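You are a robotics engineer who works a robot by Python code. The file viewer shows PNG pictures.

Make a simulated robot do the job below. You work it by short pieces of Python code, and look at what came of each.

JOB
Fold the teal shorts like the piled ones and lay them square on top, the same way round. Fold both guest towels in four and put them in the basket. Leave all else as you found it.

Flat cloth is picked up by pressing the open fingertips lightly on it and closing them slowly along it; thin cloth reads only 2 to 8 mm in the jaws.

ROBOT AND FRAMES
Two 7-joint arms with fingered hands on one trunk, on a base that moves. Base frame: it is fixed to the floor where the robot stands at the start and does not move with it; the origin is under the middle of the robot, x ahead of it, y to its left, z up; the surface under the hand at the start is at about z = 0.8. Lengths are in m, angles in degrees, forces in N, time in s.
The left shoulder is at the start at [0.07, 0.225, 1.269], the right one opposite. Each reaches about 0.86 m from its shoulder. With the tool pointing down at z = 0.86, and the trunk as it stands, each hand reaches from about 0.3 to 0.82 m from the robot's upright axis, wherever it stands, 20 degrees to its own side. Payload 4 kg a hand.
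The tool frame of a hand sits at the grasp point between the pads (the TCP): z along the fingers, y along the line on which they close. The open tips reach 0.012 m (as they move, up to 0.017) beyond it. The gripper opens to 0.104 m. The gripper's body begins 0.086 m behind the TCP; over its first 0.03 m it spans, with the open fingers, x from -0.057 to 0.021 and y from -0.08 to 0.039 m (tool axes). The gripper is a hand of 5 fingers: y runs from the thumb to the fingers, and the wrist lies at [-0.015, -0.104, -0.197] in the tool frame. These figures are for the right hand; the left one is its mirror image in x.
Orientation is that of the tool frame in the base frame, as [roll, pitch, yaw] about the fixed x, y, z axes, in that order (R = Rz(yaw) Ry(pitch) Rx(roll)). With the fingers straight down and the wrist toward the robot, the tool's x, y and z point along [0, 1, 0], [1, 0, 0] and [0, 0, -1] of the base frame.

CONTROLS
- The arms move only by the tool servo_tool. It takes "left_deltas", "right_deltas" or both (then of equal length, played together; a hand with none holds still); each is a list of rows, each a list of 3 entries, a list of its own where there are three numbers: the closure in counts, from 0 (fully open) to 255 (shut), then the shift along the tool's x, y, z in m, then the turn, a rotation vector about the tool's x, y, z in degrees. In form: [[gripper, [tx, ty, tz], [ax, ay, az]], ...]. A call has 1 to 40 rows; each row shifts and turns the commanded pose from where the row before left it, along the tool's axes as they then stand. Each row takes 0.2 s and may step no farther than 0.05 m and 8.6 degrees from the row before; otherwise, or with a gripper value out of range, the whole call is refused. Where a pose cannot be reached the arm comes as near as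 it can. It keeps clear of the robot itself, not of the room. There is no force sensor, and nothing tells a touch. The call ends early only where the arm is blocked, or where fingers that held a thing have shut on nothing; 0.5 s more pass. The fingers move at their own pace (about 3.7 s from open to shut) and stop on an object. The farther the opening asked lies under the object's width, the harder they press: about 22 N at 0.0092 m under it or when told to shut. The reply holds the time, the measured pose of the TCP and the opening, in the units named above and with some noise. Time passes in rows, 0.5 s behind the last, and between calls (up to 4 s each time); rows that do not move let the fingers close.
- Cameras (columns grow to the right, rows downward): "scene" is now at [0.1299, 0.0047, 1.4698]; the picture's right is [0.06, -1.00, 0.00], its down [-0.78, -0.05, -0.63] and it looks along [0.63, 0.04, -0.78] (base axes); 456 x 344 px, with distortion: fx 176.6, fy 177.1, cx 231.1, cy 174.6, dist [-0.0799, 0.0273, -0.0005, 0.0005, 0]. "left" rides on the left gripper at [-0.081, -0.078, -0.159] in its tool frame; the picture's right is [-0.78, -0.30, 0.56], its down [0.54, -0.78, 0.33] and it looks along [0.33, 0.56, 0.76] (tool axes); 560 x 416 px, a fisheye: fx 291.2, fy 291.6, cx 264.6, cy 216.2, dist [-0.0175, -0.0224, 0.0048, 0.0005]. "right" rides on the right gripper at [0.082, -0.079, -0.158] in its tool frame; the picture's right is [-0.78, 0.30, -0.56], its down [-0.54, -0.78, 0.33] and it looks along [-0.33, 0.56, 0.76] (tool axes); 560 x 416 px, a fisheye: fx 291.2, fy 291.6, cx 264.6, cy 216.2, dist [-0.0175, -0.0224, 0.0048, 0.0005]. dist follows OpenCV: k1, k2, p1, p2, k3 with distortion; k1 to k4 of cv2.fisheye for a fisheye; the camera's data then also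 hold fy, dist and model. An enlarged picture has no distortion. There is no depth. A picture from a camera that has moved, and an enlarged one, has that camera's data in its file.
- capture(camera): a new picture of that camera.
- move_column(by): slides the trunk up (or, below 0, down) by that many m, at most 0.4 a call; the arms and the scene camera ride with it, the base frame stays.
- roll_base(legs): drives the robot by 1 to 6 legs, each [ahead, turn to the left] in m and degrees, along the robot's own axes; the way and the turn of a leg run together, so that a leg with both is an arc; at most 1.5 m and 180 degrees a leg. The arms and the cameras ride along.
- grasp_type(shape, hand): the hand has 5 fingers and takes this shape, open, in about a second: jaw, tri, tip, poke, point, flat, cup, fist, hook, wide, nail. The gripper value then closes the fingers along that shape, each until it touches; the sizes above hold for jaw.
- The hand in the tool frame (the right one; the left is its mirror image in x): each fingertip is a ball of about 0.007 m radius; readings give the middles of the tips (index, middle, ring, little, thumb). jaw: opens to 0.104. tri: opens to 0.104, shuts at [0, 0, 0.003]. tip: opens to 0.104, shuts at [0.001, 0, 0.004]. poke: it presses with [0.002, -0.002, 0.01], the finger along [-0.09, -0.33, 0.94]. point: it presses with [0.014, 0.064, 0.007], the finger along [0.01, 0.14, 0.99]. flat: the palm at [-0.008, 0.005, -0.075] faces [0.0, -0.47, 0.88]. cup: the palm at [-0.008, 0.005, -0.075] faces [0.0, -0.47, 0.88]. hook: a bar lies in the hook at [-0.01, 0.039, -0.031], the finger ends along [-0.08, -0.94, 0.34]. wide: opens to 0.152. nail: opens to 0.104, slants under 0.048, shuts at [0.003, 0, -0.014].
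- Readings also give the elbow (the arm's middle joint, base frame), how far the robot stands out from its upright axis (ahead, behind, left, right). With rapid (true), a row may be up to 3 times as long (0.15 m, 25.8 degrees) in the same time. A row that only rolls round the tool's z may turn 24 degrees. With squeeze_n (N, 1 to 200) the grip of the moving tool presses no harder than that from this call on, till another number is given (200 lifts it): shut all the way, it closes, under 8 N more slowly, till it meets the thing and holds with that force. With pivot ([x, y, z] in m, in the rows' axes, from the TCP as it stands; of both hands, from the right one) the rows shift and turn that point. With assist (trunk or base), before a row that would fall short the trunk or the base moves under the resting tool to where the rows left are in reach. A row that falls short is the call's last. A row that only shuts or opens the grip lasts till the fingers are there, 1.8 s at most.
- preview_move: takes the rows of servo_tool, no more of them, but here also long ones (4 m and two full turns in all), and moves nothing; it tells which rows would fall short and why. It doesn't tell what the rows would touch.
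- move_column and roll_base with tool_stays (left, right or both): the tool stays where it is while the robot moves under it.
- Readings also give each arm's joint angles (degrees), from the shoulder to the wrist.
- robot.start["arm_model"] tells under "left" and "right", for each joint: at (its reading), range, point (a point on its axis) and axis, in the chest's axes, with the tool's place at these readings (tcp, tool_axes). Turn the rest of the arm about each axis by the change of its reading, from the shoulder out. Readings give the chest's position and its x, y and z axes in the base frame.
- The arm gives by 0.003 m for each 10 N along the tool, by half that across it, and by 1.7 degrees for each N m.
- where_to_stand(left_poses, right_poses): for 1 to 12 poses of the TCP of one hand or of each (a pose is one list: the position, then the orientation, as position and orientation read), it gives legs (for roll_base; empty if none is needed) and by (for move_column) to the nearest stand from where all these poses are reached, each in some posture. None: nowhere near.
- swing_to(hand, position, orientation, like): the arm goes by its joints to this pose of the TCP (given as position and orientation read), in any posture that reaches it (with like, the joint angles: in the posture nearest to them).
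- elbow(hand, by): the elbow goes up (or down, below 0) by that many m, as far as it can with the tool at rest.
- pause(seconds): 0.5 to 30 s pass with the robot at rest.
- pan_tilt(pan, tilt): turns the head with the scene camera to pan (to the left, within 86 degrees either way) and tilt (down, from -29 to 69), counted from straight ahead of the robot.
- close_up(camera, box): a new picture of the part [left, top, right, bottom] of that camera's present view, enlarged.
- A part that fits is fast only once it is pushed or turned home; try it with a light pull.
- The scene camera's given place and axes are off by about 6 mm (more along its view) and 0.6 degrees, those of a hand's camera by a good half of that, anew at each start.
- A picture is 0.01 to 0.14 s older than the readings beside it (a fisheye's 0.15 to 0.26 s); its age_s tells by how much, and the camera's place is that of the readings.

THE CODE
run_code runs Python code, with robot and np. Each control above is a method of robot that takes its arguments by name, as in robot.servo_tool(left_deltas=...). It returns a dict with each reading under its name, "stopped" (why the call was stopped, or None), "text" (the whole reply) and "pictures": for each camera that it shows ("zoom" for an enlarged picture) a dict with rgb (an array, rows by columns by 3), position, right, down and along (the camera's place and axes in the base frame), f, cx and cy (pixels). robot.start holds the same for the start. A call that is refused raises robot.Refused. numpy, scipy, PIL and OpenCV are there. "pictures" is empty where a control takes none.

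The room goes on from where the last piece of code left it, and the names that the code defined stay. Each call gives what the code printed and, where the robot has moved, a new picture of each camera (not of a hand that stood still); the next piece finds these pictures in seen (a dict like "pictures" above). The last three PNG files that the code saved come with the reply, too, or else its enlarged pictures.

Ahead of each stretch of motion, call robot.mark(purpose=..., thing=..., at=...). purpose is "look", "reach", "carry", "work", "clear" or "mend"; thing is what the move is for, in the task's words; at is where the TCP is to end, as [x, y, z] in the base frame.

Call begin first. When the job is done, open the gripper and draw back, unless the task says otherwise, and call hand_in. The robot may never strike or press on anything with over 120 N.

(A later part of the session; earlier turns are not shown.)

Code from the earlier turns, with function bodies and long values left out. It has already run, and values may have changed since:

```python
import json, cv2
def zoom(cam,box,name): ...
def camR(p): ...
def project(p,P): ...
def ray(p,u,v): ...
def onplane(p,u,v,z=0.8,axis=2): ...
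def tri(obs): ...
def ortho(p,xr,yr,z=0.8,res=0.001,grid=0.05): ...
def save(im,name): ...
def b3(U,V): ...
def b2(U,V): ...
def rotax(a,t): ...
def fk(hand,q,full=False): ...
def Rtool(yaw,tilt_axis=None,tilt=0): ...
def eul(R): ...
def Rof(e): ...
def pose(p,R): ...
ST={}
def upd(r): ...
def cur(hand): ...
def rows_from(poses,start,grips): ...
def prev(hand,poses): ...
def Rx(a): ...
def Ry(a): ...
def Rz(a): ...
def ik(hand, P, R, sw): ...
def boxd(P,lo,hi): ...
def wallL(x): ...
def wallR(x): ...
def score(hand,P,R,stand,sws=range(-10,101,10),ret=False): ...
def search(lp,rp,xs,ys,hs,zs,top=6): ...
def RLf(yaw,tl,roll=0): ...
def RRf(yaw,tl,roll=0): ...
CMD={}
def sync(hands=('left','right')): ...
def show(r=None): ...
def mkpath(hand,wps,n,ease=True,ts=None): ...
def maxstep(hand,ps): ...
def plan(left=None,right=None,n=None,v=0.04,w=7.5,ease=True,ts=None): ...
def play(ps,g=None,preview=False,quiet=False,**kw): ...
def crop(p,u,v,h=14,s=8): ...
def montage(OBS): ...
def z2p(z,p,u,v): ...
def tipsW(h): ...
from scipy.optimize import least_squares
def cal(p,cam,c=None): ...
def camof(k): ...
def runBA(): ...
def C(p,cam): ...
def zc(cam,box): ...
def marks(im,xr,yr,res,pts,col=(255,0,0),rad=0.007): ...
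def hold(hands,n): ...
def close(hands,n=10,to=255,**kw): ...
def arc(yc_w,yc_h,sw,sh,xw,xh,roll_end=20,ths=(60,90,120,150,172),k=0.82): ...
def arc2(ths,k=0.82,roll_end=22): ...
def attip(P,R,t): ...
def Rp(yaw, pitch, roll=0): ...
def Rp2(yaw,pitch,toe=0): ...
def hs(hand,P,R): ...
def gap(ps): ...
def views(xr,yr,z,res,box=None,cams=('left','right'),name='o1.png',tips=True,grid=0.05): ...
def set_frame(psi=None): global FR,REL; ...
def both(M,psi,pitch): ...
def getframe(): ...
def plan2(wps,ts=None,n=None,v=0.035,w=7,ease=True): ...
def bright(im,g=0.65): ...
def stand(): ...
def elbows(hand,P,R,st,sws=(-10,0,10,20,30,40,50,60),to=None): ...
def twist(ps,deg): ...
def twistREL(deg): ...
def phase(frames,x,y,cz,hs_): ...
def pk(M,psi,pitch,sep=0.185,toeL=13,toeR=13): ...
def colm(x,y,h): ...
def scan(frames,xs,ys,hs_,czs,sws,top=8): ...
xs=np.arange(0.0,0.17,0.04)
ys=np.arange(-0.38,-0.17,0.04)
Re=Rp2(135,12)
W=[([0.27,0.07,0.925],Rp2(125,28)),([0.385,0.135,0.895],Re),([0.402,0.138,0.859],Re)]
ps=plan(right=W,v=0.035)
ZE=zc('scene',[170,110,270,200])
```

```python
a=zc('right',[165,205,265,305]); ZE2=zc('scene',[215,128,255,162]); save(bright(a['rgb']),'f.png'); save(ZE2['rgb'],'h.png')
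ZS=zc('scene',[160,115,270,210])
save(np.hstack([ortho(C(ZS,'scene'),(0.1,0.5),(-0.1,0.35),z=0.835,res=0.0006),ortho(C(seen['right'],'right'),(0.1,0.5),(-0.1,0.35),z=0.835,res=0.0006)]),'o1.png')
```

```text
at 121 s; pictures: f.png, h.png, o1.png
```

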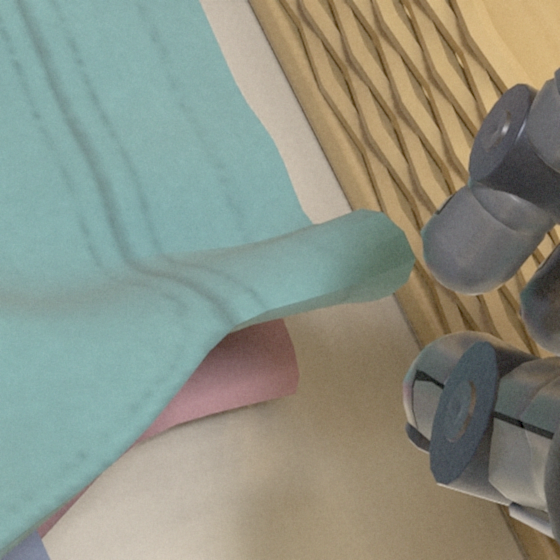

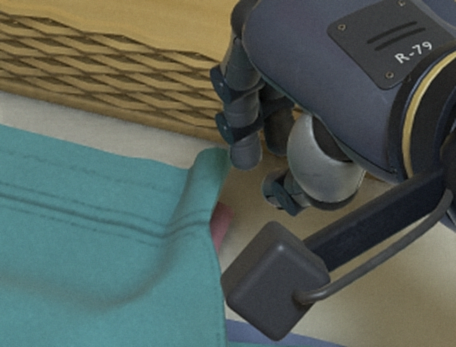

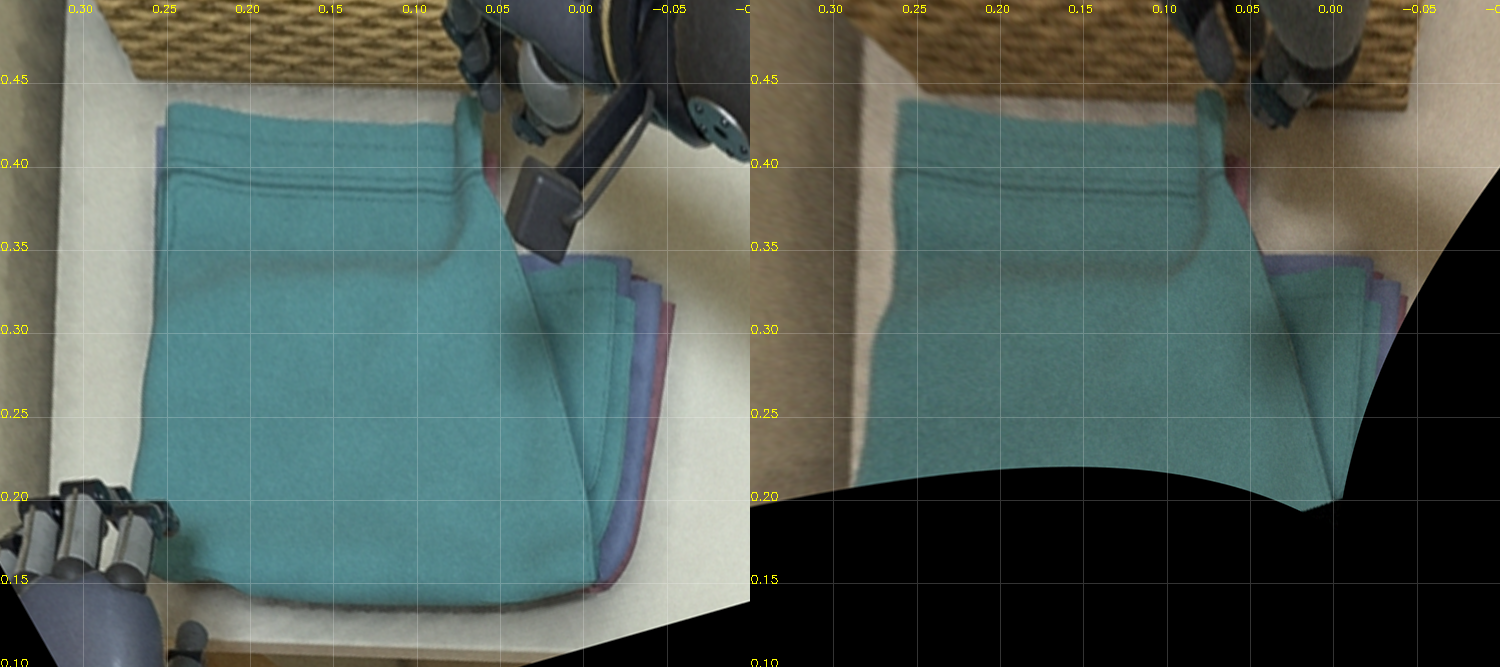

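```python
def rf(p,st=None):
    x,y,h,cz=st or stand(); return Rz(np.radians(h))@np.array([p[0],p[1],0])+[x,y,cz+p[2]]
robot.mark(purpose='reach',thing='yellow guest towel',at=[0.33,0.2,1.41])
ps=plan(right=[(rf([0.43,-0.13,-0.27]),Rp2(130,30))]); play(ps,preview=True)
r=play(ps,g={'right':130})
elbows('left',*CMD['left'],stand(),sws=(0,10,20,30,40))
```

```text
7 rows: every row is in reach
left [0.1174 0.2075 0.9151] [137.0, -4.2, 94.6] w 0.0418 g 150 err mm [ 0.2 -0.6  0. ] q [-33.5, 30.1, -11.0, 127.8, -46.1, -16.4, 61.3] elb [-0.399, 0.245, 1.023]
right [ 0.2296 -0.107   1.0029] [149.7, 0.1, 130.0] w 0.05 g 130 err mm [0.2 0.1 0.3] q [-4.5, 41.7, -25.3, 142.1, 5.0, -51.8, 32.7] elb [-0.03, -0.507, 1.021]
base [-0.2224, -0.1082, 16.7] chest [-0.2201, -0.106, 1.2735] t 123.1
0 [-34.  -3.   8. 128.  57. -24. -60.] E [-0.376  0.07   0.989] 
10 [-35.   6.   3. 128.  45. -16. -43.] E [-0.392  0.115  0.993] 
20 [-35.  15.  -2. 128.  16. -11. -10.] E [-0.402  0.162  1.001] 
30 [-34.  24.  -7. 128. -25. -12.  36.] E [-0.403  0.209  1.012] 
40 [-33.  32. -12. 128. -49. -18.  65.] E [-0.397  0.255  1.026]
at 123 s; pictures: scene, right
```

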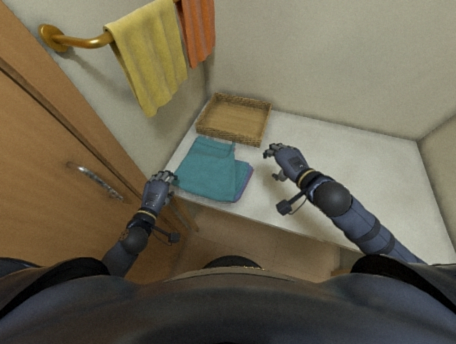

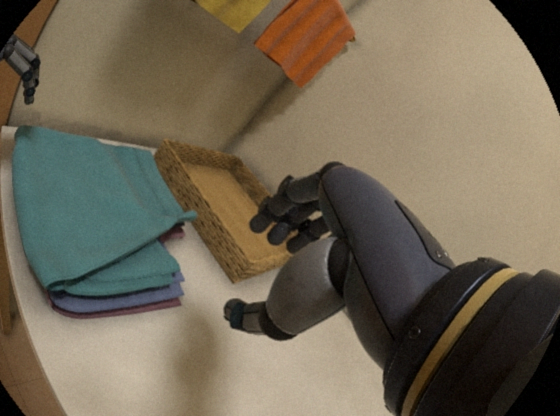

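```python
r=upd(robot.elbow(hand='left',by=-0.02)); r=upd(robot.elbow(hand='right',by=-0.055)); show(r); print(ST['stands out'])
x,y,h,cz=stand(); tx,ty=0.075,-0.315
brg=np.degrees(np.arctan2(ty-y,tx-x)); dist=np.hypot(tx-x,ty-y); print(brg,dist)
for hd in ('left','right'):
    e=np.array(ST[hd+'_elbow'])[:2]-[x,y]; print(hd,'elbow radius',np.linalg.norm(e))
```

```text
left [0.1173 0.2079 0.9151] [137.0, -4.2, 94.7] w 0.0418 g 150 err mm [ 0.1 -0.2  0. ] q [-35.1, 20.2, -4.6, 127.9, -11.4, -11.0, 21.1] elb [-0.404, 0.1909, 1.008]
right [ 0.2298 -0.1064  1.0028] [149.8, 0.1, 130.1] w 0.05 g 130 err mm [0.4 0.7 0.2] q [-11.6, 24.2, -13.2, 142.0, 14.5, -55.1, 8.6] elb [-0.092, -0.4401, 0.973]
base [-0.2224, -0.1082, 16.7] chest [-0.2202, -0.1055, 1.2733] t 125.2
[0.48, 0.27, 0.4, 0.42]
-35.36287827476336 0.36198520688006025
left elbow radius 0.34876267002074635
right elbow radius 0.3583188524205781
at 125 s; pictures: scene
```

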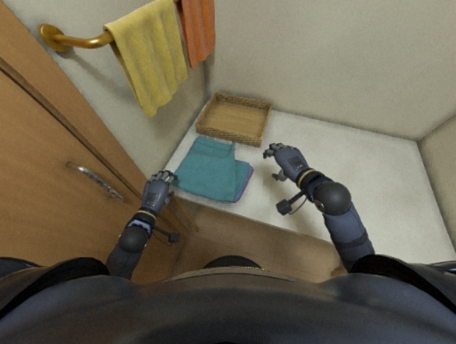

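```python
r=upd(robot.move_column(by=0.16)); sync()
r=upd(robot.roll_base(legs=[[0,brg-h],[dist,0],[0,59-brg]])); sync(); show(r)
r=upd(robot.pan_tilt(pan=5,tilt=35))
```

```text
STOPPED: stopped in leg 3: the robot was blocked (the scanner: something stands in the base's way); the commanded pose is now the measured one
left [0.1851 0.1308 1.0747] [137.0, -4.5, 128.3] w 0.0418 g 150 err mm [0. 0. 0.] q [-34.9, 20.4, -4.6, 127.8, -10.2, -11.1, 19.9] elb [-0.239, -0.172, 1.168]
right [ 0.4531 -0.068   1.1624] [149.8, 0.2, 164.0] w 0.05 g 130 err mm [0. 0. 0.] q [-11.9, 23.7, -13.0, 142.1, 14.5, -55.2, 8.0] elb [0.368, -0.523, 1.132]
base [0.0788, -0.3171, 50.2] chest [0.0796, -0.3179, 1.4333] t 140.2
at 141 s; pictures: scene, right, left
```

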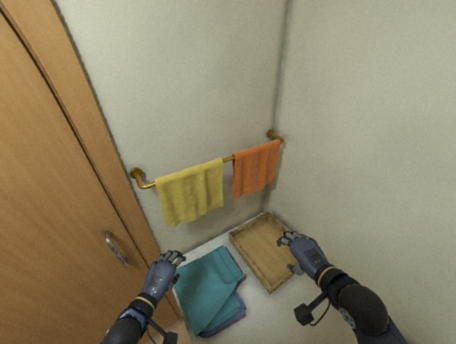

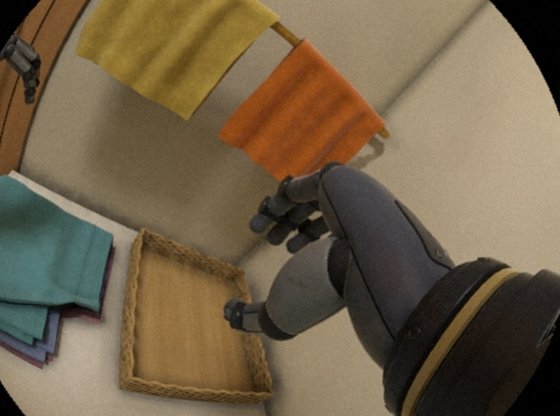

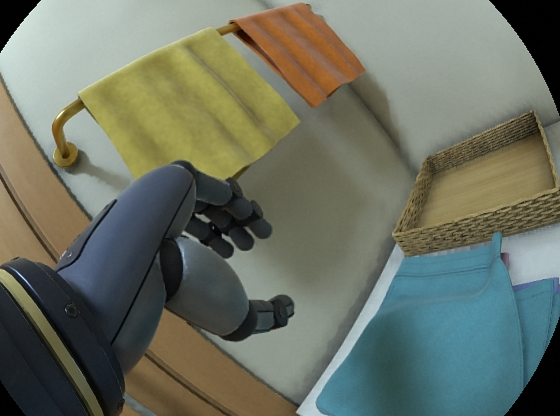

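```python
SC11,L11,R11=seen['scene'],seen['left'],seen['right']
ZY1=zc('scene',[125,120,295,235]); ZY2=zc('left',[40,0,380,200]); ZY3=zc('right',[70,0,400,200])
save(cv2.resize(ZY1['rgb'],None,fx=2,fy=2,interpolation=cv2.INTER_CUBIC),'g.png'); save(np.hstack([ZY2['rgb'],ZY3['rgb']]),'f.png')
st_=stand()
for pitch,tl,tr in [(20,25,3),(30,25,3),(30,30,0),(35,22,5)]:
  for name,M in (('yel',[0.327,0.26,1.335]),('or',[0.607,0.254,1.335])):
    B=pk(M,89,pitch,0.175,tl,tr)
    print(pitch,tl,tr,name,{h:[round(float(score(h,*B[h],st_,sws=[s])),1) for s in range(15,121,15)] for h in B})
```

```text
20 25 3 yel {'left': [0.1, -0.3, 0.2, 1.3, 3.0, 4.7, 4.7, 3.8], 'right': [1.7, 3.7, 5.6, 7.1, 8.3, 8.9, 9.0, 8.5]}
20 25 3 or {'left': [0.8, 2.6, 4.2, 5.3, 5.8, 6.7, 7.2, 6.8], 'right': [-99.0, -99.0, -99.0, -99.0, -99.0, -99.0, -99.0, -99.0]}
30 25 3 yel {'left': [2.5, 1.5, 1.2, 1.5, 2.4, 3.6, 3.6, 3.6], 'right': [2.4, 4.6, 6.5, 8.1, 9.3, 9.9, 10.0, 9.1]}
30 25 3 or {'left': [0.6, 2.5, 4.1, 5.5, 5.6, 6.1, 7.1, 6.7], 'right': [1.1, 1.1, 1.1, 1.1, 1.1, 1.1, 1.1, -2.9]}
30 30 0 yel {'left': [2.5, 1.8, 1.7, 2.3, 3.4, 3.5, 3.5, 3.5], 'right': [2.2, 4.5, 6.4, 8.1, 9.2, 9.9, 9.9, 9.2]}
30 30 0 or {'left': [0.8, 2.7, 4.4, 5.8, 6.1, 6.7, 7.5, 7.1], 'right': [1.5, 1.5, 1.5, 1.5, 1.5, 1.5, 1.5, -2.3]}
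35 22 5 yel {'left': [3.3, 2.5, 1.7, 1.4, 1.7, 2.6, 3.3, 3.3], 'right': [2.7, 5.0, 7.0, 8.6, 9.8, 10.4, 10.4, 8.8]}
35 22 5 or {'left': [0.4, 2.3, 3.9, 5.2, 5.2, 5.5, 6.2, 6.3], 'right': [1.6, 1.6, 1.6, 1.6, 1.6, 1.6, -0.4, -2.1]}
at 141 s; pictures: g.png, f.png
```

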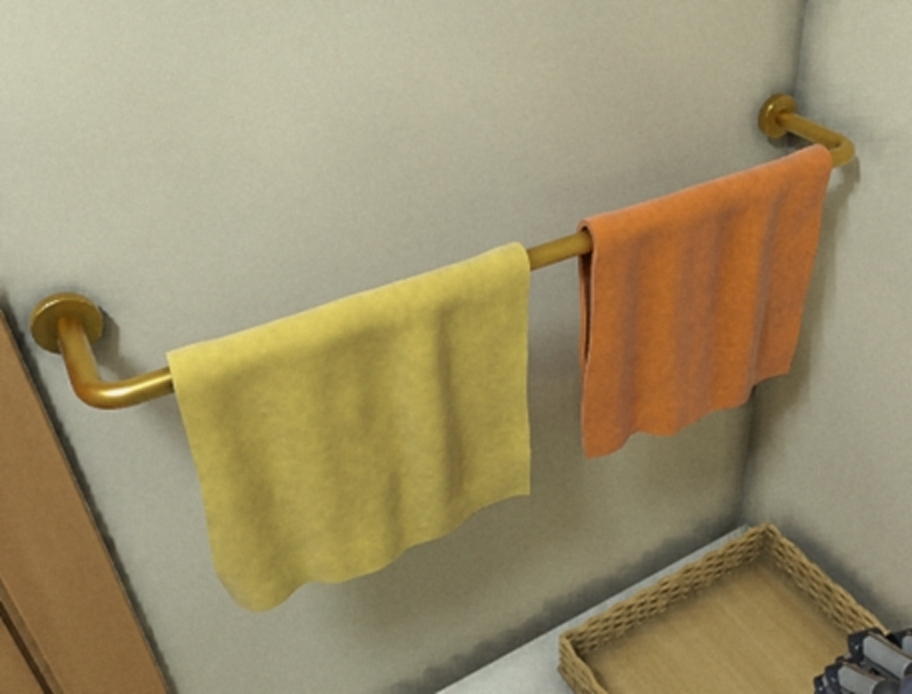

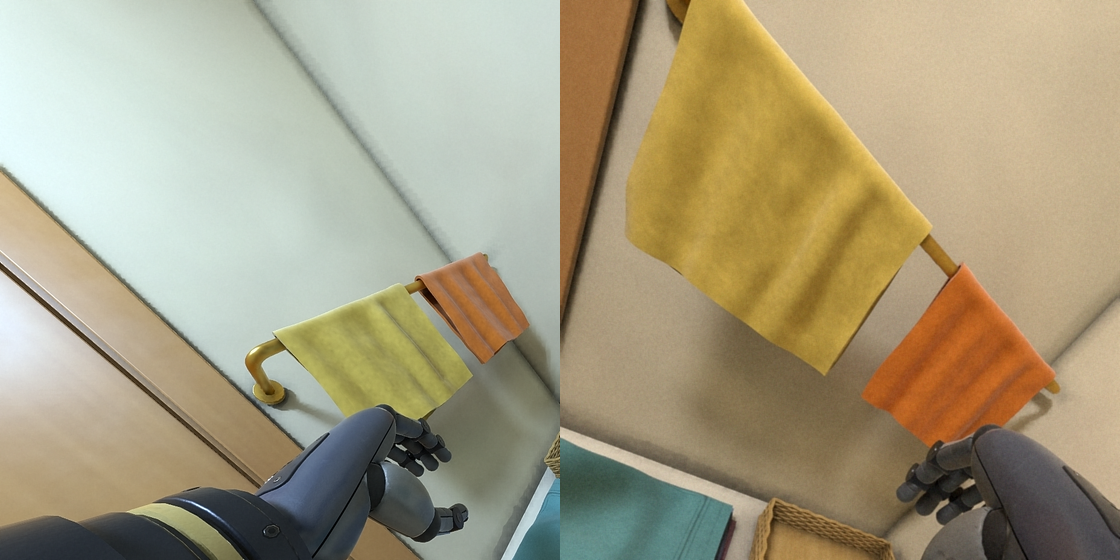

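```python
Za=zc('scene',[212,145,242,170]); Zb=zc('left',[205,10,250,50]); Zc=zc('right',[265,10,315,55]); Zd=zc('scene',[130,170,165,198]); Ze=zc('left',[45,80,100,135])
def pad(im): 
    o=np.zeros((560,560,3),np.uint8); o[:im.shape[0],:im.shape[1]]=im; return o
save(np.hstack([pad(z['rgb']) for z in (Za,Zb,Zc)]),'f.png'); save(np.hstack([pad(z['rgb']) for z in (Zd,Ze)]),'g.png')
```

```text
at 141 s; pictures: f.png, g.png
```

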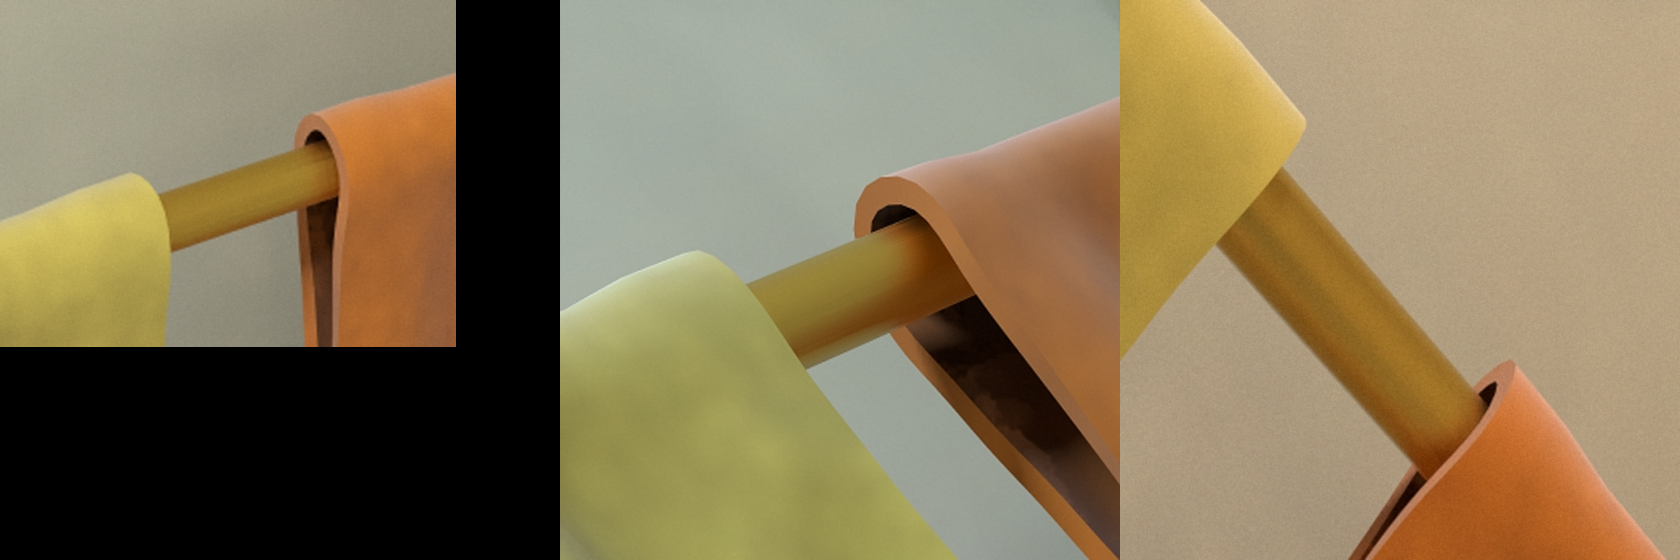

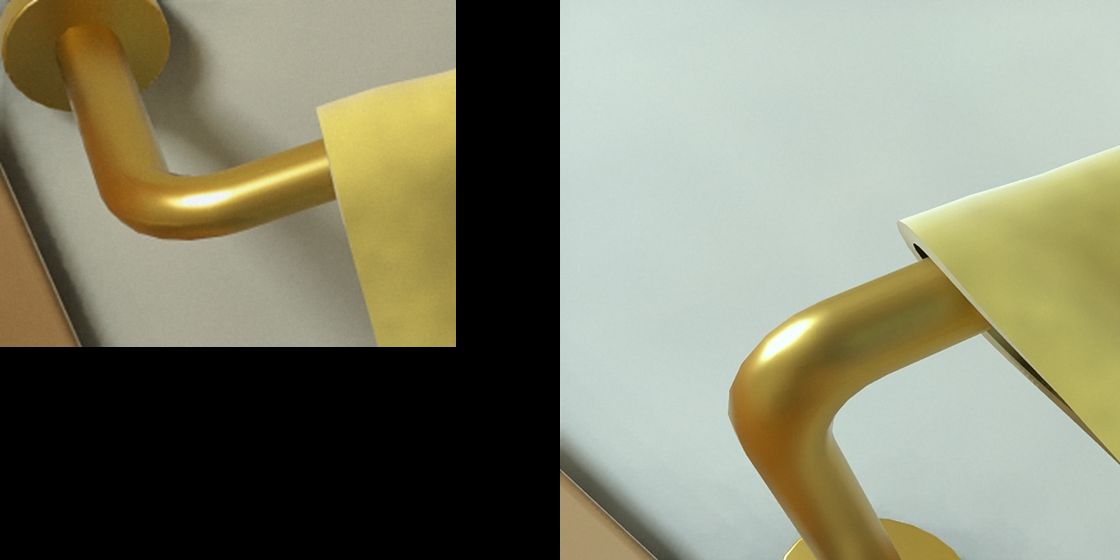

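```python
EDG=[(C(Za,'scene'),[(200,181),(290,150),(200,240),(290,211)]),(C(Zb,'left'),[(240,264),(290,242),(270,358),(320,336)]),(C(Zc,'right'),[(230,247),(320,352),(150,308),(260,432)]),
     (C(Zd,'scene'),[(280,153),(320,141),(285,216),(330,201)]),(C(Ze,'left'),[(300,283),(355,262),(340,366),(415,334)])]
def fitrail(EDG,x0=(0.26,1.335,-0.022,0.009)):
    def res(p):
        y0,z0,k,r=p; P=np.array([0.45,y0,z0]); d=np.array([1,k,0.]); d/=np.linalg.norm(d); o=[]
        for c,uvs in EDG:
            for u,v in uvs:
                n=np.cross(ray(c,u,v),d); n/=np.linalg.norm(n); o.append((abs((P-c['position'])@n)-r)*1000)
        return np.r_[o,(k+0.024)/0.008]
    s=least_squares(res,x0,x_scale=0.01); print(s.x.round(4),res(s.x).round(1)); return s.x
RAIL=fitrail(EDG)
def railP(x): return np.array([x,RAIL[0]+RAIL[2]*(x-0.45),RAIL[1]])
def onrail(c,u,v,dz=0.014):
    P=railP(0.45)+[0,0,dz]; d=np.array([1,RAIL[2],0.]); e=ray(c,u,v)
    t=np.linalg.lstsq(np.stack([d,-e],1),c['position']-P,rcond=None)[0]; return (P+t[0]*d).round(4)
print('yel near',onrail(C(Zd,'scene'),318,108),onrail(C(Ze,'left'),340,221))
print('yel far',onrail(C(Za,'scene'),140,175),onrail(C(Zb,'left'),145,252),onrail(C(Zc,'right'),186,122))
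print('or near',onrail(C(Za,'scene'),316,113),onrail(C(Zb,'left'),325,177),onrail(C(Zc,'right'),391,361))
print('or far',onrail(C(ZY1,'scene'),*b2(820,146)),onrail(C(ZY3,'right'),1054-560,371))
print('flanges',tri([(C(ZY1,'scene'),*b2(67,323)),(C(ZY2,'left'),268,392)]))
print('hems',tri([(C(ZY1,'scene'),*b2(529,495)),(C(ZY2,'left'),472,375),(C(ZY3,'right'),825-560,375)]),tri([(C(ZY1,'scene'),*b2(590,457)),(C(ZY2,'left'),484,363),(C(ZY3,'right'),863-560,397)]))
```

```text
[ 0.2546  1.3297 -0.0319  0.0076] [-0.1  0.3 -0.5 -0.1  0.5  0.8 -0.7 -0.8 -0.7 -0.6  1.2  1.3  0.2 -0.1
 -0.4 -0.3  0.1 -0.1 -0.1  0.1 -1. ]
yel near [0.2138 0.2621 1.3437] [0.2105 0.2622 1.3437]
yel far [0.4441 0.2548 1.3437] [0.4486 0.2546 1.3437] [0.4447 0.2547 1.3437]
or near [0.4986 0.253  1.3437] [0.4999 0.253  1.3437] [0.4977 0.2531 1.3437]
or far [0.7291 0.2457 1.3437] [0.727  0.2457 1.3437]
flanges (array([0.17158537, 0.35856867, 1.3310234 ]), array([0.0029, 0.0029]))
hems (array([0.43114585, 0.2398332 , 1.13023506]), array([0.0027, 0.004 , 0.002 ])) (array([0.49451044, 0.24759717, 1.13145774]), array([0.0042, 0.0057, 0.0017]))
at 141 s; pictures: none, as the robot has not moved
```

```python
PSI_R=90+np.degrees(RAIL[2])
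def railpose(hand,x,pitch,toe,back=0.0):
    F=Rz(np.radians(PSI_R))@Ry(np.radians(-pitch)); R=F@Rtool(90+(toe if hand=='right' else -toe))
    return (railP(x)-R[:,2]*back,R)
def chain(hand,wps): return wps
for pl,tl in [(18,22),(22,25),(25,25)]:
    gl=railpose('left',0.24,pl,tl,0.055); gr=railpose('right',0.417,18,8,0.055)
    A=[([0.215,0.135,1.30],railpose('left',0.24,35,tl+10)[1]),([0.232,0.185,1.395],railpose('left',0.24,pl+4,tl+3)[1]),gl]
    B=[([0.44,0.06,1.33],railpose('right',0.417,25,0)[1]),([0.423,0.175,1.398],railpose('right',0.417,20,6)[1]),gr]
    ps=plan(left=A+[railpose('left',0.24,pl,tl,-0.002)],right=B+[railpose('right',0.417,18,8,-0.002)],ts=[0.45,0.7,0.85,1]); print(pl,tl); play(ps,preview=True); print(gap(ps).min(),gap(ps)[-1])
    elbows('left',*railpose('left',0.24,pl,tl),stand(),sws=(30,60,75,90,105))
```

```text
18 22
19 rows: left hand would fall short: row 4, 5, 6, 7, 8, 9, 10, 11, 12 (row 4: joint 4 at its end (1 is at the shoulder); short by 0.006 m and 1.0 degrees; another posture of the arm reaches the last pose; with assist the robot looks for a place from which the rows are in reach)
0.009 0.009
30 [  45.   21.  -19.  124.    1. -117.   27.] E [0.015 0.131 1.228] 
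60 [  61.   43.  -43.  124.   26. -111.   56.] E [-0.07   0.191  1.324] 
75 [  76.   51.  -62.  124.   36. -104.   68.] E [-0.098  0.203  1.388] 
90 [ 96.  55. -86. 124.  44. -95.  79.] E [-0.114  0.203  1.457] 
105 [ 118.   53. -111.  124.   50.  -85.   88.] E [-0.117  0.189  1.527] 
22 25
19 rows: left hand would fall short: row 4, 5, 6, 7, 8, 9, 10, 11, 12 (row 4: joint 4 at its end (1 is at the shoulder); short by 0.006 m and 1.0 degrees; another posture of the arm reaches the last pose; with assist the robot looks for a place from which the rows are in reach)
0.02 0.02
30 [  43.   21.  -19.  127.   -1. -114.   23.] E [0.009 0.125 1.219] 
60 [  59.   43.  -43.  127.   22. -109.   52.] E [-0.074  0.188  1.316] 
75 [  74.   51.  -62.  127.   31. -102.   65.] E [-0.102  0.202  1.381] 
90 [ 95.  55. -86. 127.  39. -94.  76.] E [-0.117  0.203  1.452] 
105 [ 117.   53. -111.  127.   45.  -85.   87.] E [-0.119  0.19   1.523] 
25 25
19 rows: left hand would fall short: row 4, 5, 6, 7, 8, 9, 10, 11, 12 (row 4: joint 4 at its end (1 is at the shoulder); short by 0.006 m and 1.0 degrees; another posture of the arm reaches the last pose; with assist the robot looks for a place from which the rows are in reach)
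0.024 0.024
30 [  41.   20.  -20.  128.   -4. -112.   22.] E [0.008 0.118 1.211] 
60 [  57.   43.  -43.  128.   18. -108.   51.] E [-0.074  0.185  1.309] 
75 [  72.   51.  -62.  128.   27. -103.   65.] E [-0.1    0.201  1.375] 
90 [ 93.  55. -86. 128.  35. -96.  77.] E [-0.115  0.203  1.446] 
105 [ 115.   53. -111.  128.   41.  -87.   87.] E [-0.116  0.192  1.517]
at 141 s; pictures: scene
```

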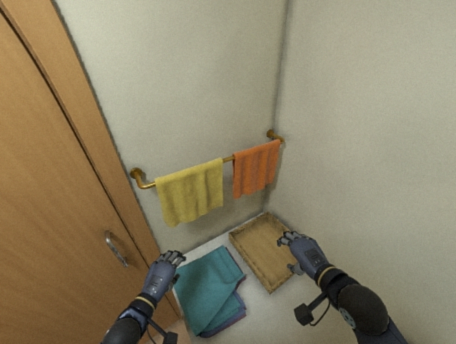

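```python
PLp,TLp,PRp,TRp=20,24,18,7
gl=railpose('left',0.24,PLp,TLp,0.05); gr=railpose('right',0.417,PRp,TRp,0.05)
A=[([0.29,0.15,1.24],railpose('left',0.24,35,TLp+8)[1]),([0.275,0.185,1.385],railpose('left',0.24,PLp+5,TLp+3)[1]),gl]
B=[([0.50,0.06,1.31],railpose('right',0.417,25,0)[1]),([0.465,0.18,1.395],railpose('right',0.417,20,6)[1]),gr]
ps=plan(left=A+[railpose('left',0.24,PLp,TLp,-0.002)],right=B+[railpose('right',0.417,PRp,TRp,-0.002)],ts=[0.42,0.7,0.88,1]); play(ps,preview=True); print(gap(ps))
ps=plan(left=A,right=B,ts=[0.45,0.78,1],v=0.035)
def railclear(ps):
    o=[]
    for h in ps:
        for P,R in ps[h]:
            T=np.array([[0.006,0.04,0.004],[-0.028,0.04,0],[-0.043,0.04,-0.012],[0,-0.04,0.003],[-0.028,0.055,-0.03]])*([-1,1,1] if h=='left' else 1); T=T@R.T+P
            o.append(np.min(np.hypot(T[:,1]-0.257,np.maximum(T[:,2]-1.333,0)))-0.025)
    return np.round(o,3)
print(railclear(ps))
```

```text
23 rows: left hand would fall short: row 15 (row 15: the arm would meet the robot's body; short by 0.008 m and 1.0 degrees; another posture of the arm reaches the last pose; with assist the robot looks for a place from which the rows are in reach)
[0.24  0.229 0.217 0.203 0.187 0.171 0.154 0.137 0.122 0.109 0.093 0.075
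 0.058 0.046 0.039 0.034 0.026 0.019 0.015 0.014 0.014 0.014 0.014]
[0.057 0.056 0.056 0.055 0.054 0.052 0.05  0.048 0.045 0.042 0.038 0.032
 0.03  0.04  0.05  0.05  0.045 0.039 0.035 0.032 0.031 0.029 0.257 0.25
 0.24  0.23  0.217 0.203 0.188 0.172 0.155 0.136 0.117 0.098 0.082 0.071
 0.064 0.057 0.05  0.045 0.041 0.038 0.035 0.032]
at 141 s; pictures: scene
```

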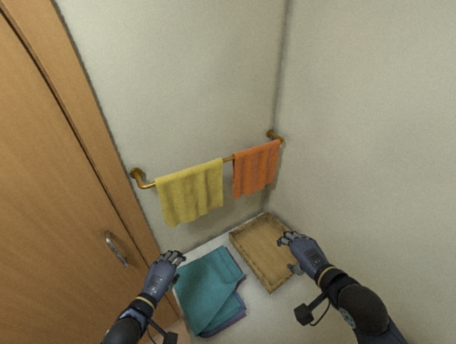

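```python
def chestT():
    return np.array(ST['chest position']),np.array(ST['chest axes']).T
def ikw(hand,P,R,sw):
    o,Rb=chestT(); return ik(hand,Rb.T@(np.array(P)-o),Rb.T@R,sw)
def swingpath(hand,q1,n=12):
    o,Rb=chestT(); q0=np.array(ST[hand+'_joint angles'])
    for u in np.linspace(0,1,n):
        P,R,pts,_=fk(hand,q0+(q1-q0)*u,True); c_,r_=hs(hand,Rb@P+o,Rb@R)
        print(round(u,2),(Rb@P+o).round(3),'maxy',(c_[:,1]+r_).max().round(3),'elbow',(Rb@pts[3]+o).round(2))
preL=(np.array([0.27,0.15,1.39]),railpose('left',0.24,PLp+5,TLp+3)[1])
for sw in (70,85):
    s=ikw('left',*preL,sw); print(s[0].round(0)); swingpath('left',s[0])
```

```text
[  74.   26.  -51.  133.   23. -133.   58.]
0.0 [0.185 0.131 1.075] maxy 0.183 elbow [-0.24 -0.17  1.17]
0.09 [0.226 0.147 1.096] maxy 0.203 elbow [-0.21 -0.13  1.14]
0.18 [0.264 0.156 1.121] maxy 0.215 elbow [-0.18 -0.09  1.13]
0.27 [0.297 0.16  1.149] maxy 0.222 elbow [-0.15 -0.05  1.12]
0.36 [0.322 0.158 1.179] maxy 0.223 elbow [-0.11 -0.01  1.13]
0.45 [0.34  0.155 1.208] maxy 0.22 elbow [-0.08  0.03  1.14]
0.55 [0.35  0.15  1.238] maxy 0.216 elbow [-0.05  0.07  1.16]
0.64 [0.35  0.146 1.266] maxy 0.212 elbow [-0.03  0.1   1.19]
0.73 [0.342 0.144 1.295] maxy 0.21 elbow [-0.    0.13  1.22]
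0.82 [0.326 0.145 1.324] maxy 0.21 elbow [0.02 0.16 1.27]
0.91 [0.301 0.147 1.356] maxy 0.212 elbow [0.03 0.18 1.31]
1.0 [0.27 0.15 1.39] maxy 0.213 elbow [0.04 0.19 1.36]
[  87.   33.  -64.  133.   38. -126.   74.]
0.0 [0.185 0.131 1.075] maxy 0.183 elbow [-0.24 -0.17  1.17]
0.09 [0.237 0.141 1.103] maxy 0.198 elbow [-0.21 -0.13  1.14]
0.18 [0.284 0.143 1.135] maxy 0.204 elbow [-0.17 -0.08  1.13]
0.27 [0.323 0.137 1.168] maxy 0.201 elbow [-0.14 -0.03  1.13]
0.36 [0.351 0.128 1.2  ] maxy 0.194 elbow [-0.11  0.01  1.14]
0.45 [0.369 0.117 1.229] maxy 0.184 elbow [-0.08  0.06  1.16]
0.55 [0.376 0.109 1.254] maxy 0.177 elbow [-0.05  0.1   1.19]
0.64 [0.373 0.106 1.277] maxy 0.173 elbow [-0.03  0.13  1.22]
0.73 [0.36  0.109 1.3  ] maxy 0.177 elbow [-0.01  0.16  1.27]
0.82 [0.338 0.119 1.324] maxy 0.186 elbow [0.   0.19 1.32]
0.91 [0.308 0.134 1.354] maxy 0.2 elbow [0.01 0.2  1.37]
1.0 [0.27 0.15 1.39] maxy 0.213 elbow [0.01 0.21 1.43]
at 141 s; pictures: none, as the robot has not moved
```

```python
for ya,yb,pa in [(45,55,30),(50,45,30),(55,50,20)]:
    A=[([0.30,0.15,1.24],railpose('left',0.24,35,ya)[1]),([0.285,0.205,1.39],railpose('left',0.24,pa,yb)[1]),gl]
    B=[([0.52,0.06,1.31],railpose('right',0.417,25,0)[1]),([0.475,0.18,1.395],railpose('right',0.417,20,6)[1]),gr]
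    ps=plan(left=A+[railpose('left',0.24,PLp,TLp,-0.002)],right=B+[railpose('right',0.417,PRp,TRp,-0.002)],ts=[0.4,0.68,0.9,1]); play(ps,preview=True)
    ps=plan(left=A,right=B,ts=[0.44,0.74,1],v=0.035); print(gap(ps).min(),railclear(ps).min())
    for w in A: print([ (sw,int(ikw('left',*w,sw)[0][5]),int(ikw('left',*w,sw)[0][3])) for sw in (15,30,45,60,75,90)])
```

```text
24 rows: every row is in reach
0.015 0.026
[(15, -90, 133), (30, -97, 133), (45, -102, 133), (60, -106, 133), (75, -107, 133), (90, -106, 133)]
[(15, -118, 127), (30, -118, 127), (45, -114, 127), (60, -108, 127), (75, -99, 127), (90, -90, 127)]
[(15, -122, 125), (30, -123, 125), (45, -121, 125), (60, -116, 125), (75, -108, 125), (90, -99, 125)]
24 rows: every row is in reach
0.015 0.025
[(15, -91, 134), (30, -97, 134), (45, -101, 134), (60, -103, 134), (75, -104, 134), (90, -102, 134)]
[(15, -117, 128), (30, -118, 128), (45, -117, 128), (60, -113, 128), (75, -106, 128), (90, -98, 128)]
[(15, -122, 125), (30, -123, 125), (45, -121, 125), (60, -116, 125), (75, -108, 125), (90, -99, 125)]
24 rows: every row is in reach
0.015 0.022
[(15, -92, 134), (30, -97, 134), (45, -100, 134), (60, -101, 134), (75, -101, 134), (90, -98, 134)]
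[(15, -124, 122), (30, -122, 122), (45, -116, 122), (60, -108, 122), (75, -99, 122), (90, -88, 122)]
[(15, -122, 125), (30, -123, 125), (45, -121, 125), (60, -116, 125), (75, -108, 125), (90, -99, 125)]
at 141 s; pictures: scene
```

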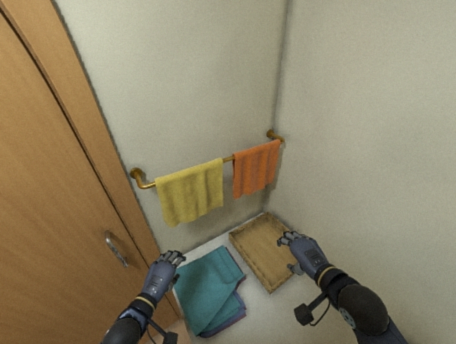

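```python
ya,yb,pa=48,52,30
A=[([0.30,0.15,1.24],railpose('left',0.24,35,ya)[1]),([0.285,0.205,1.39],railpose('left',0.24,pa,yb)[1]),gl]
B=[([0.52,0.06,1.31],railpose('right',0.417,25,0)[1]),([0.475,0.18,1.395],railpose('right',0.417,20,6)[1]),gr]
ps=plan(left=A,right=B,ts=[0.44,0.74,1],v=0.035); play(ps,preview=True)
robot.mark(purpose='reach',thing='yellow guest towel',at=railP(0.24).tolist())
r=play(ps,g={'left':115,'right':115})
def overlay(cam,box,pts_fn,name=None):
    z=zc(cam,box); c=C(z,cam); im=z['rgb'].copy()
    for pts,col in pts_fn:
        uv=project(c,pts)
        for i in range(len(uv)-1):
            if abs(uv[i]).max()<3000 and abs(uv[i+1]).max()<3000: cv2.line(im,tuple(uv[i].astype(int)),tuple(uv[i+1].astype(int)),col,1)
    return z,im
RL_=[(np.array([railP(x) for x in np.linspace(0.18,0.75,30)]),(255,0,0))]
zl,il=overlay('left',[130,100,430,400],RL_); zr,ir=overlay('right',[110,100,410,400],RL_)
save(np.hstack([il,ir]),'f.png')
```

```text
26 rows: every row is in reach
left [0.239  0.2445 1.3756] [161.7, -8.1, 155.7] w 0.0563 g 115 err mm [-0.5  0.3 -1.1] q [46.9, -11.7, -0.9, 125.8, -32.0, -114.8, -13.0] elb [0.162, 0.029, 1.228]
right [0.4166 0.2403 1.3779] [162.2, 2.3, -174.9] w 0.0555 g 115 err mm [0.1 0.1 0.6] q [75.2, 4.6, -47.6, 79.1, 48.5, -72.2, 11.7] elb [0.512, -0.167, 1.363]
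base [0.0788, -0.3171, 50.2] chest [0.0798, -0.3178, 1.4339] t 147.2
at 147 s; pictures: scene, right, left, f.png
```

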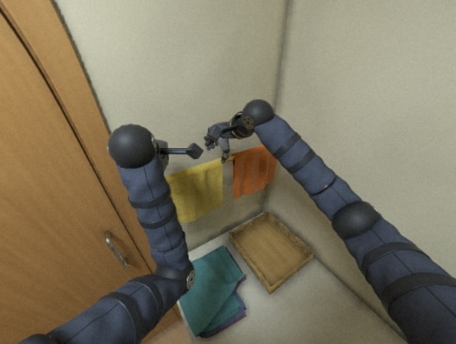

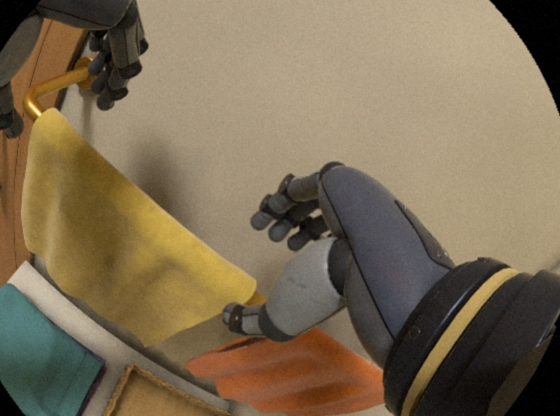

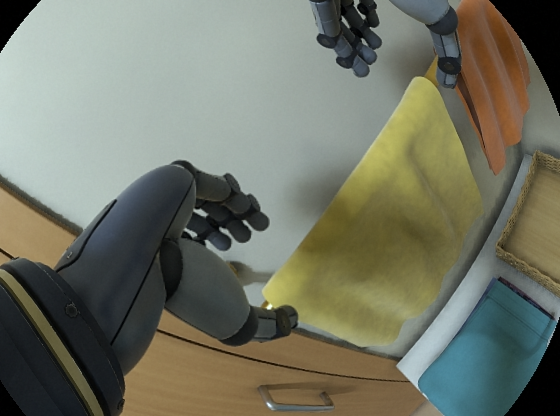

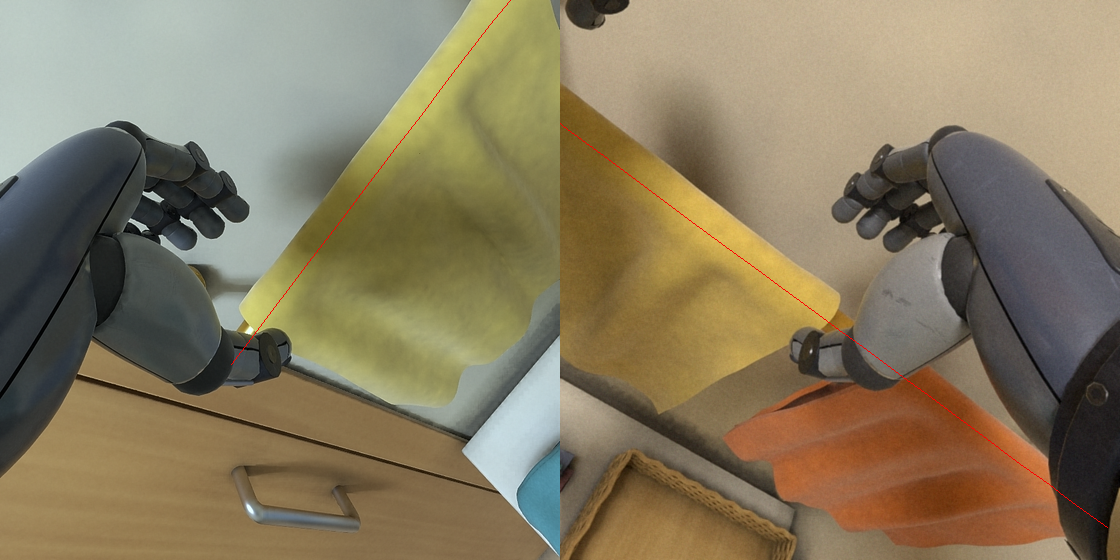

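```python
def raildist(c,u,v):
    P=railP(0.45); d=np.array([1,RAIL[2],0.]); d/=np.linalg.norm(d); n=np.cross(ray(c,u,v),d); n/=np.linalg.norm(n)
    if n[2]<0: n=-n
    return round(float((c['position']-P)@n)*1000,1),n.round(2)
za=zc('left',[240,270,300,330]); zb_=zc('right',[225,265,285,325]); zc_=zc('right',[10,70,90,150]); zd=zc('left',[395,40,465,110])
save(np.vstack([np.hstack([za['rgb'],zb_['rgb']]),np.hstack([zc_['rgb'],zd['rgb']])]),'g.png')
for uv in [(300,226),(400,97),(243,298)]: print('L',raildist(C(zl,'left'),*uv))
for uv in [(140,187),(240,262),(20,103)]: print('R',raildist(C(zr,'right'),*uv))
```

```text
L (16.3, array([0.02, 0.63, 0.78]))
L (15.0, array([0.02, 0.63, 0.78]))
L (17.6, array([0.02, 0.62, 0.78]))
R (16.8, array([0.02, 0.71, 0.7 ]))
R (17.7, array([0.02, 0.71, 0.7 ]))
R (13.6, array([0.02, 0.72, 0.69]))
at 147 s; pictures: g.png
```

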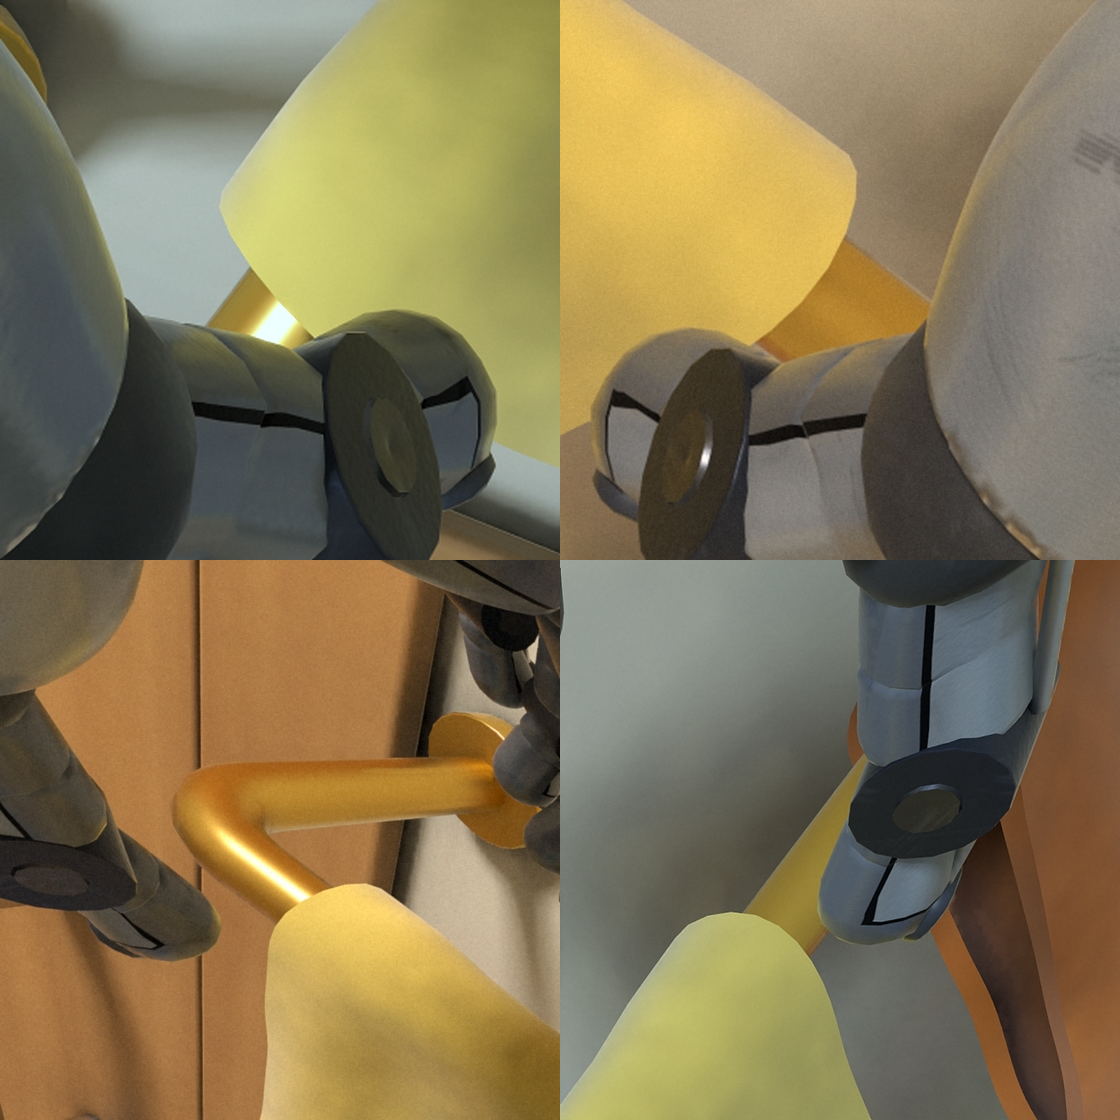

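```python
E2=[(C(za,'left'),[(228,297),(245,274),(310,337)]),(C(zb_,'right'),[(300,247),(355,290),(205,348)]),(C(zc_,'right'),[(300,860-560),(320,873-560),(240,890-560),(275,915-560)]),(C(zd,'left'),[(200,895-560),(270,803-560),(255,946-560)])]
for c,uvs in E2: print([raildist(c,*uv)[0] for uv in uvs])
RAIL0=RAIL.copy(); RAIL=fitrail(EDG+E2)
print(onrail(C(za,'left'),222,200),onrail(C(zb_,'right'),290,155))
```

```text
[9.5, 9.5, -0.3]
[9.6, 9.5, -5.7]
[10.6, 11.1, -3.7, -3.6]
[8.2, 8.1, -6.3]
[ 0.2556  1.3303 -0.0388  0.0074] [-0.8 -0.4  0.7  1.   0.7  0.9 -0.5 -0.5 -0.9 -0.8  1.9  1.9 -1.6 -1.8
  1.8  1.8  1.3  1.2 -0.9 -0.7 -0.1 -0.  -4.9  1.1  1.  -0.5  0.9  1.3
 -1.3 -1.4 -0.3 -0.2  0.  -1.8]
[0.2122 0.2648 1.3443] [0.4395 0.256  1.3443]
at 147 s; pictures: none, as the robot has not moved
```

```python
XL,XR=0.24,0.415
ps=plan(left=[railpose('left',XL,PLp,TLp,-0.004)],right=[railpose('right',XR,PRp,TRp,-0.004)],v=0.016)
r=play(ps,quiet=True)
robot.mark(purpose='work',thing='yellow guest towel, pinch its top fold',at=railP(XL).tolist())
r=play(hold(['left','right'],2),g={'left':255,'right':255},squeeze_n=9)
def tiprail(h):
    T=tipsW(h); return np.round([[ (t-railP(t[0]))[1]*1000,(t-railP(t[0]))[2]*1000] for t in T],1).tolist()
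print(tiprail('left'),tiprail('right'))
save(np.hstack([zc('left',[180,170,360,350])['rgb'],zc('right',[170,170,350,350])['rgb']]),'f.png')
```

```text
left [0.2399 0.2675 1.3251] [161.7, -8.0, 155.7] w 0.0095 g 255 err mm [-0.1  2.4 -1.4] q [38.8, -1.2, -4.3, 124.8, -20.7, -109.7, -0.8] elb [0.099, 0.045, 1.189]
right [0.4152 0.26   1.3269] [162.2, 2.3, -174.9] w 0.0083 g 255 err mm [0.2 1.8 0.4] q [71.0, 3.5, -49.9, 76.1, 45.7, -66.3, 10.2] elb [0.503, -0.167, 1.339]
base [0.0788, -0.3171, 50.2] chest [0.0796, -0.3161, 1.434] t 151.6
[[16.7, -4.9], [15.5, -6.0], [18.5, 0.7], [20.3, 14.3], [-12.7, -13.8]] [[15.4, -5.4], [16.3, -4.0], [16.4, -0.8], [9.4, 11.5], [-12.4, -12.5]]
at 152 s; pictures: scene, right, left, f.png
```

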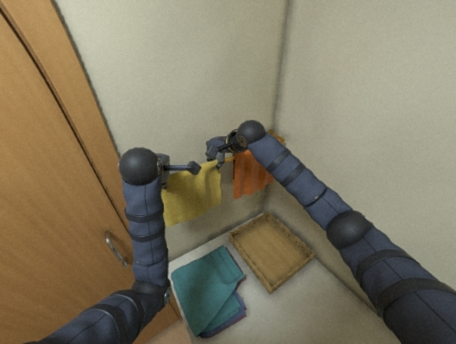

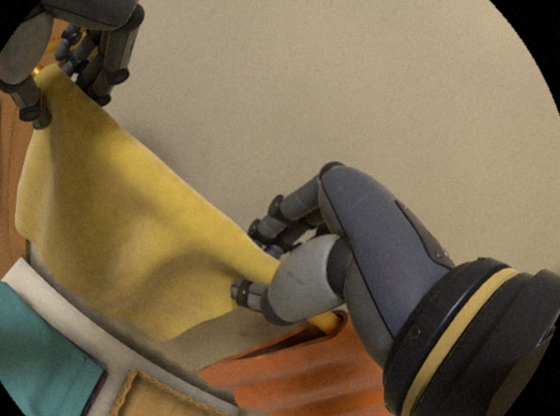

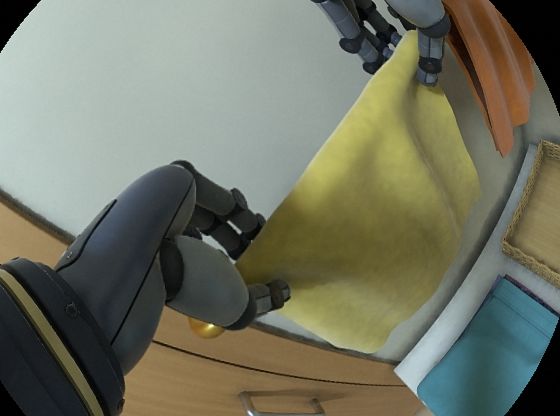

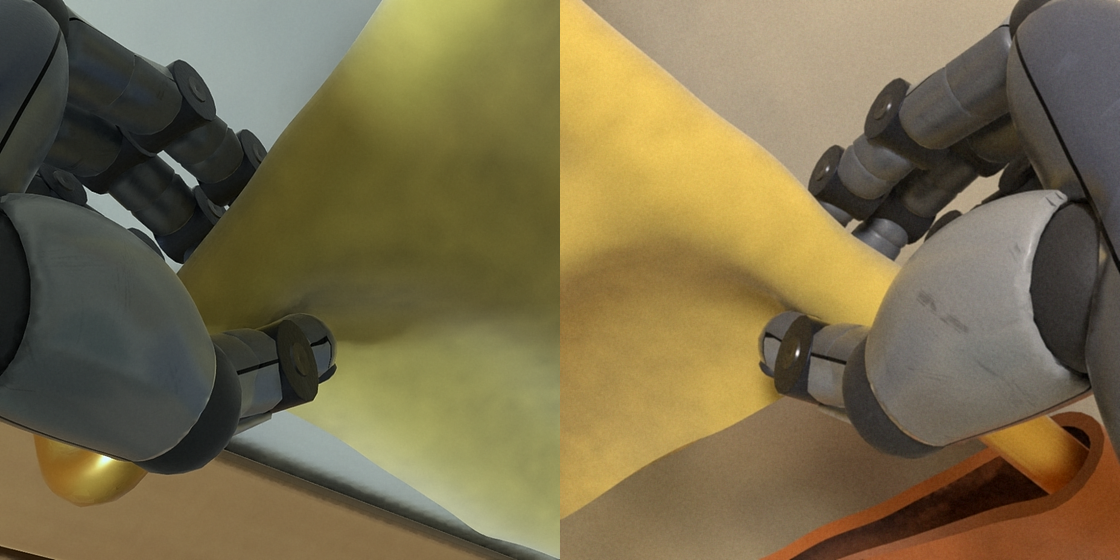

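```python
ps=plan(left=[railpose('left',XL,PLp,TLp,0.03)],right=[railpose('right',XR,PRp,TRp,0.03)],n=18,ease=False)
r=play(ps)
print(tiprail('left'),tiprail('right')); print(ST['left_fingertips'],ST['right_fingertips'])
save(np.vstack([np.hstack([zc('left',[180,170,360,350])['rgb'],zc('right',[170,170,350,350])['rgb']]),np.hstack([zc('right',[10,20,150,160])['rgb'],zc('left',[340,0,480,140])['rgb']])]),'f.png')
```

```text
left [0.2397 0.2548 1.3577] [161.7, -8.1, 155.6] w 0.0027 g 255 err mm [ 0.   1.3 -0.8] q [44.4, -3.6, -4.4, 125.2, -23.6, -115.2, -4.3] elb [0.124, 0.054, 1.212]
right [0.4149 0.2483 1.3593] [162.2, 2.3, -175.0] w 0.0052 g 255 err mm [0.2 0.6 0.5] q [73.7, 3.9, -48.3, 77.9, 47.3, -70.2, 11.2] elb [0.508, -0.166, 1.353]
base [0.0788, -0.3171, 50.2] chest [0.0795, -0.3173, 1.4327] t 160.1
[[-0.9, 27.0], [0.3, 25.9], [1.6, 32.2], [4.2, 46.2], [-17.5, 23.0]] [[-1.8, 26.7], [0.8, 28.8], [-2.0, 31.8], [-3.0, 42.8], [-18.7, 24.0]]
[[-0.0061, 0.0107, 0.0031], [0.0114, 0.0039, 0.0046], [0.0279, 0.0004, -0.0008], [0.0421, 0.0021, -0.013], [-0.0016, -0.0097, 0.0012]] [[0.0057, 0.0066, 0.0043], [-0.0112, 0.0075, 0.0031], [-0.0268, 0.0036, -0.0006], [-0.0432, 0.0039, -0.0114], [-0.0003, -0.0113, 0.0017]]
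at 160 s; pictures: scene, right, left, f.png
```

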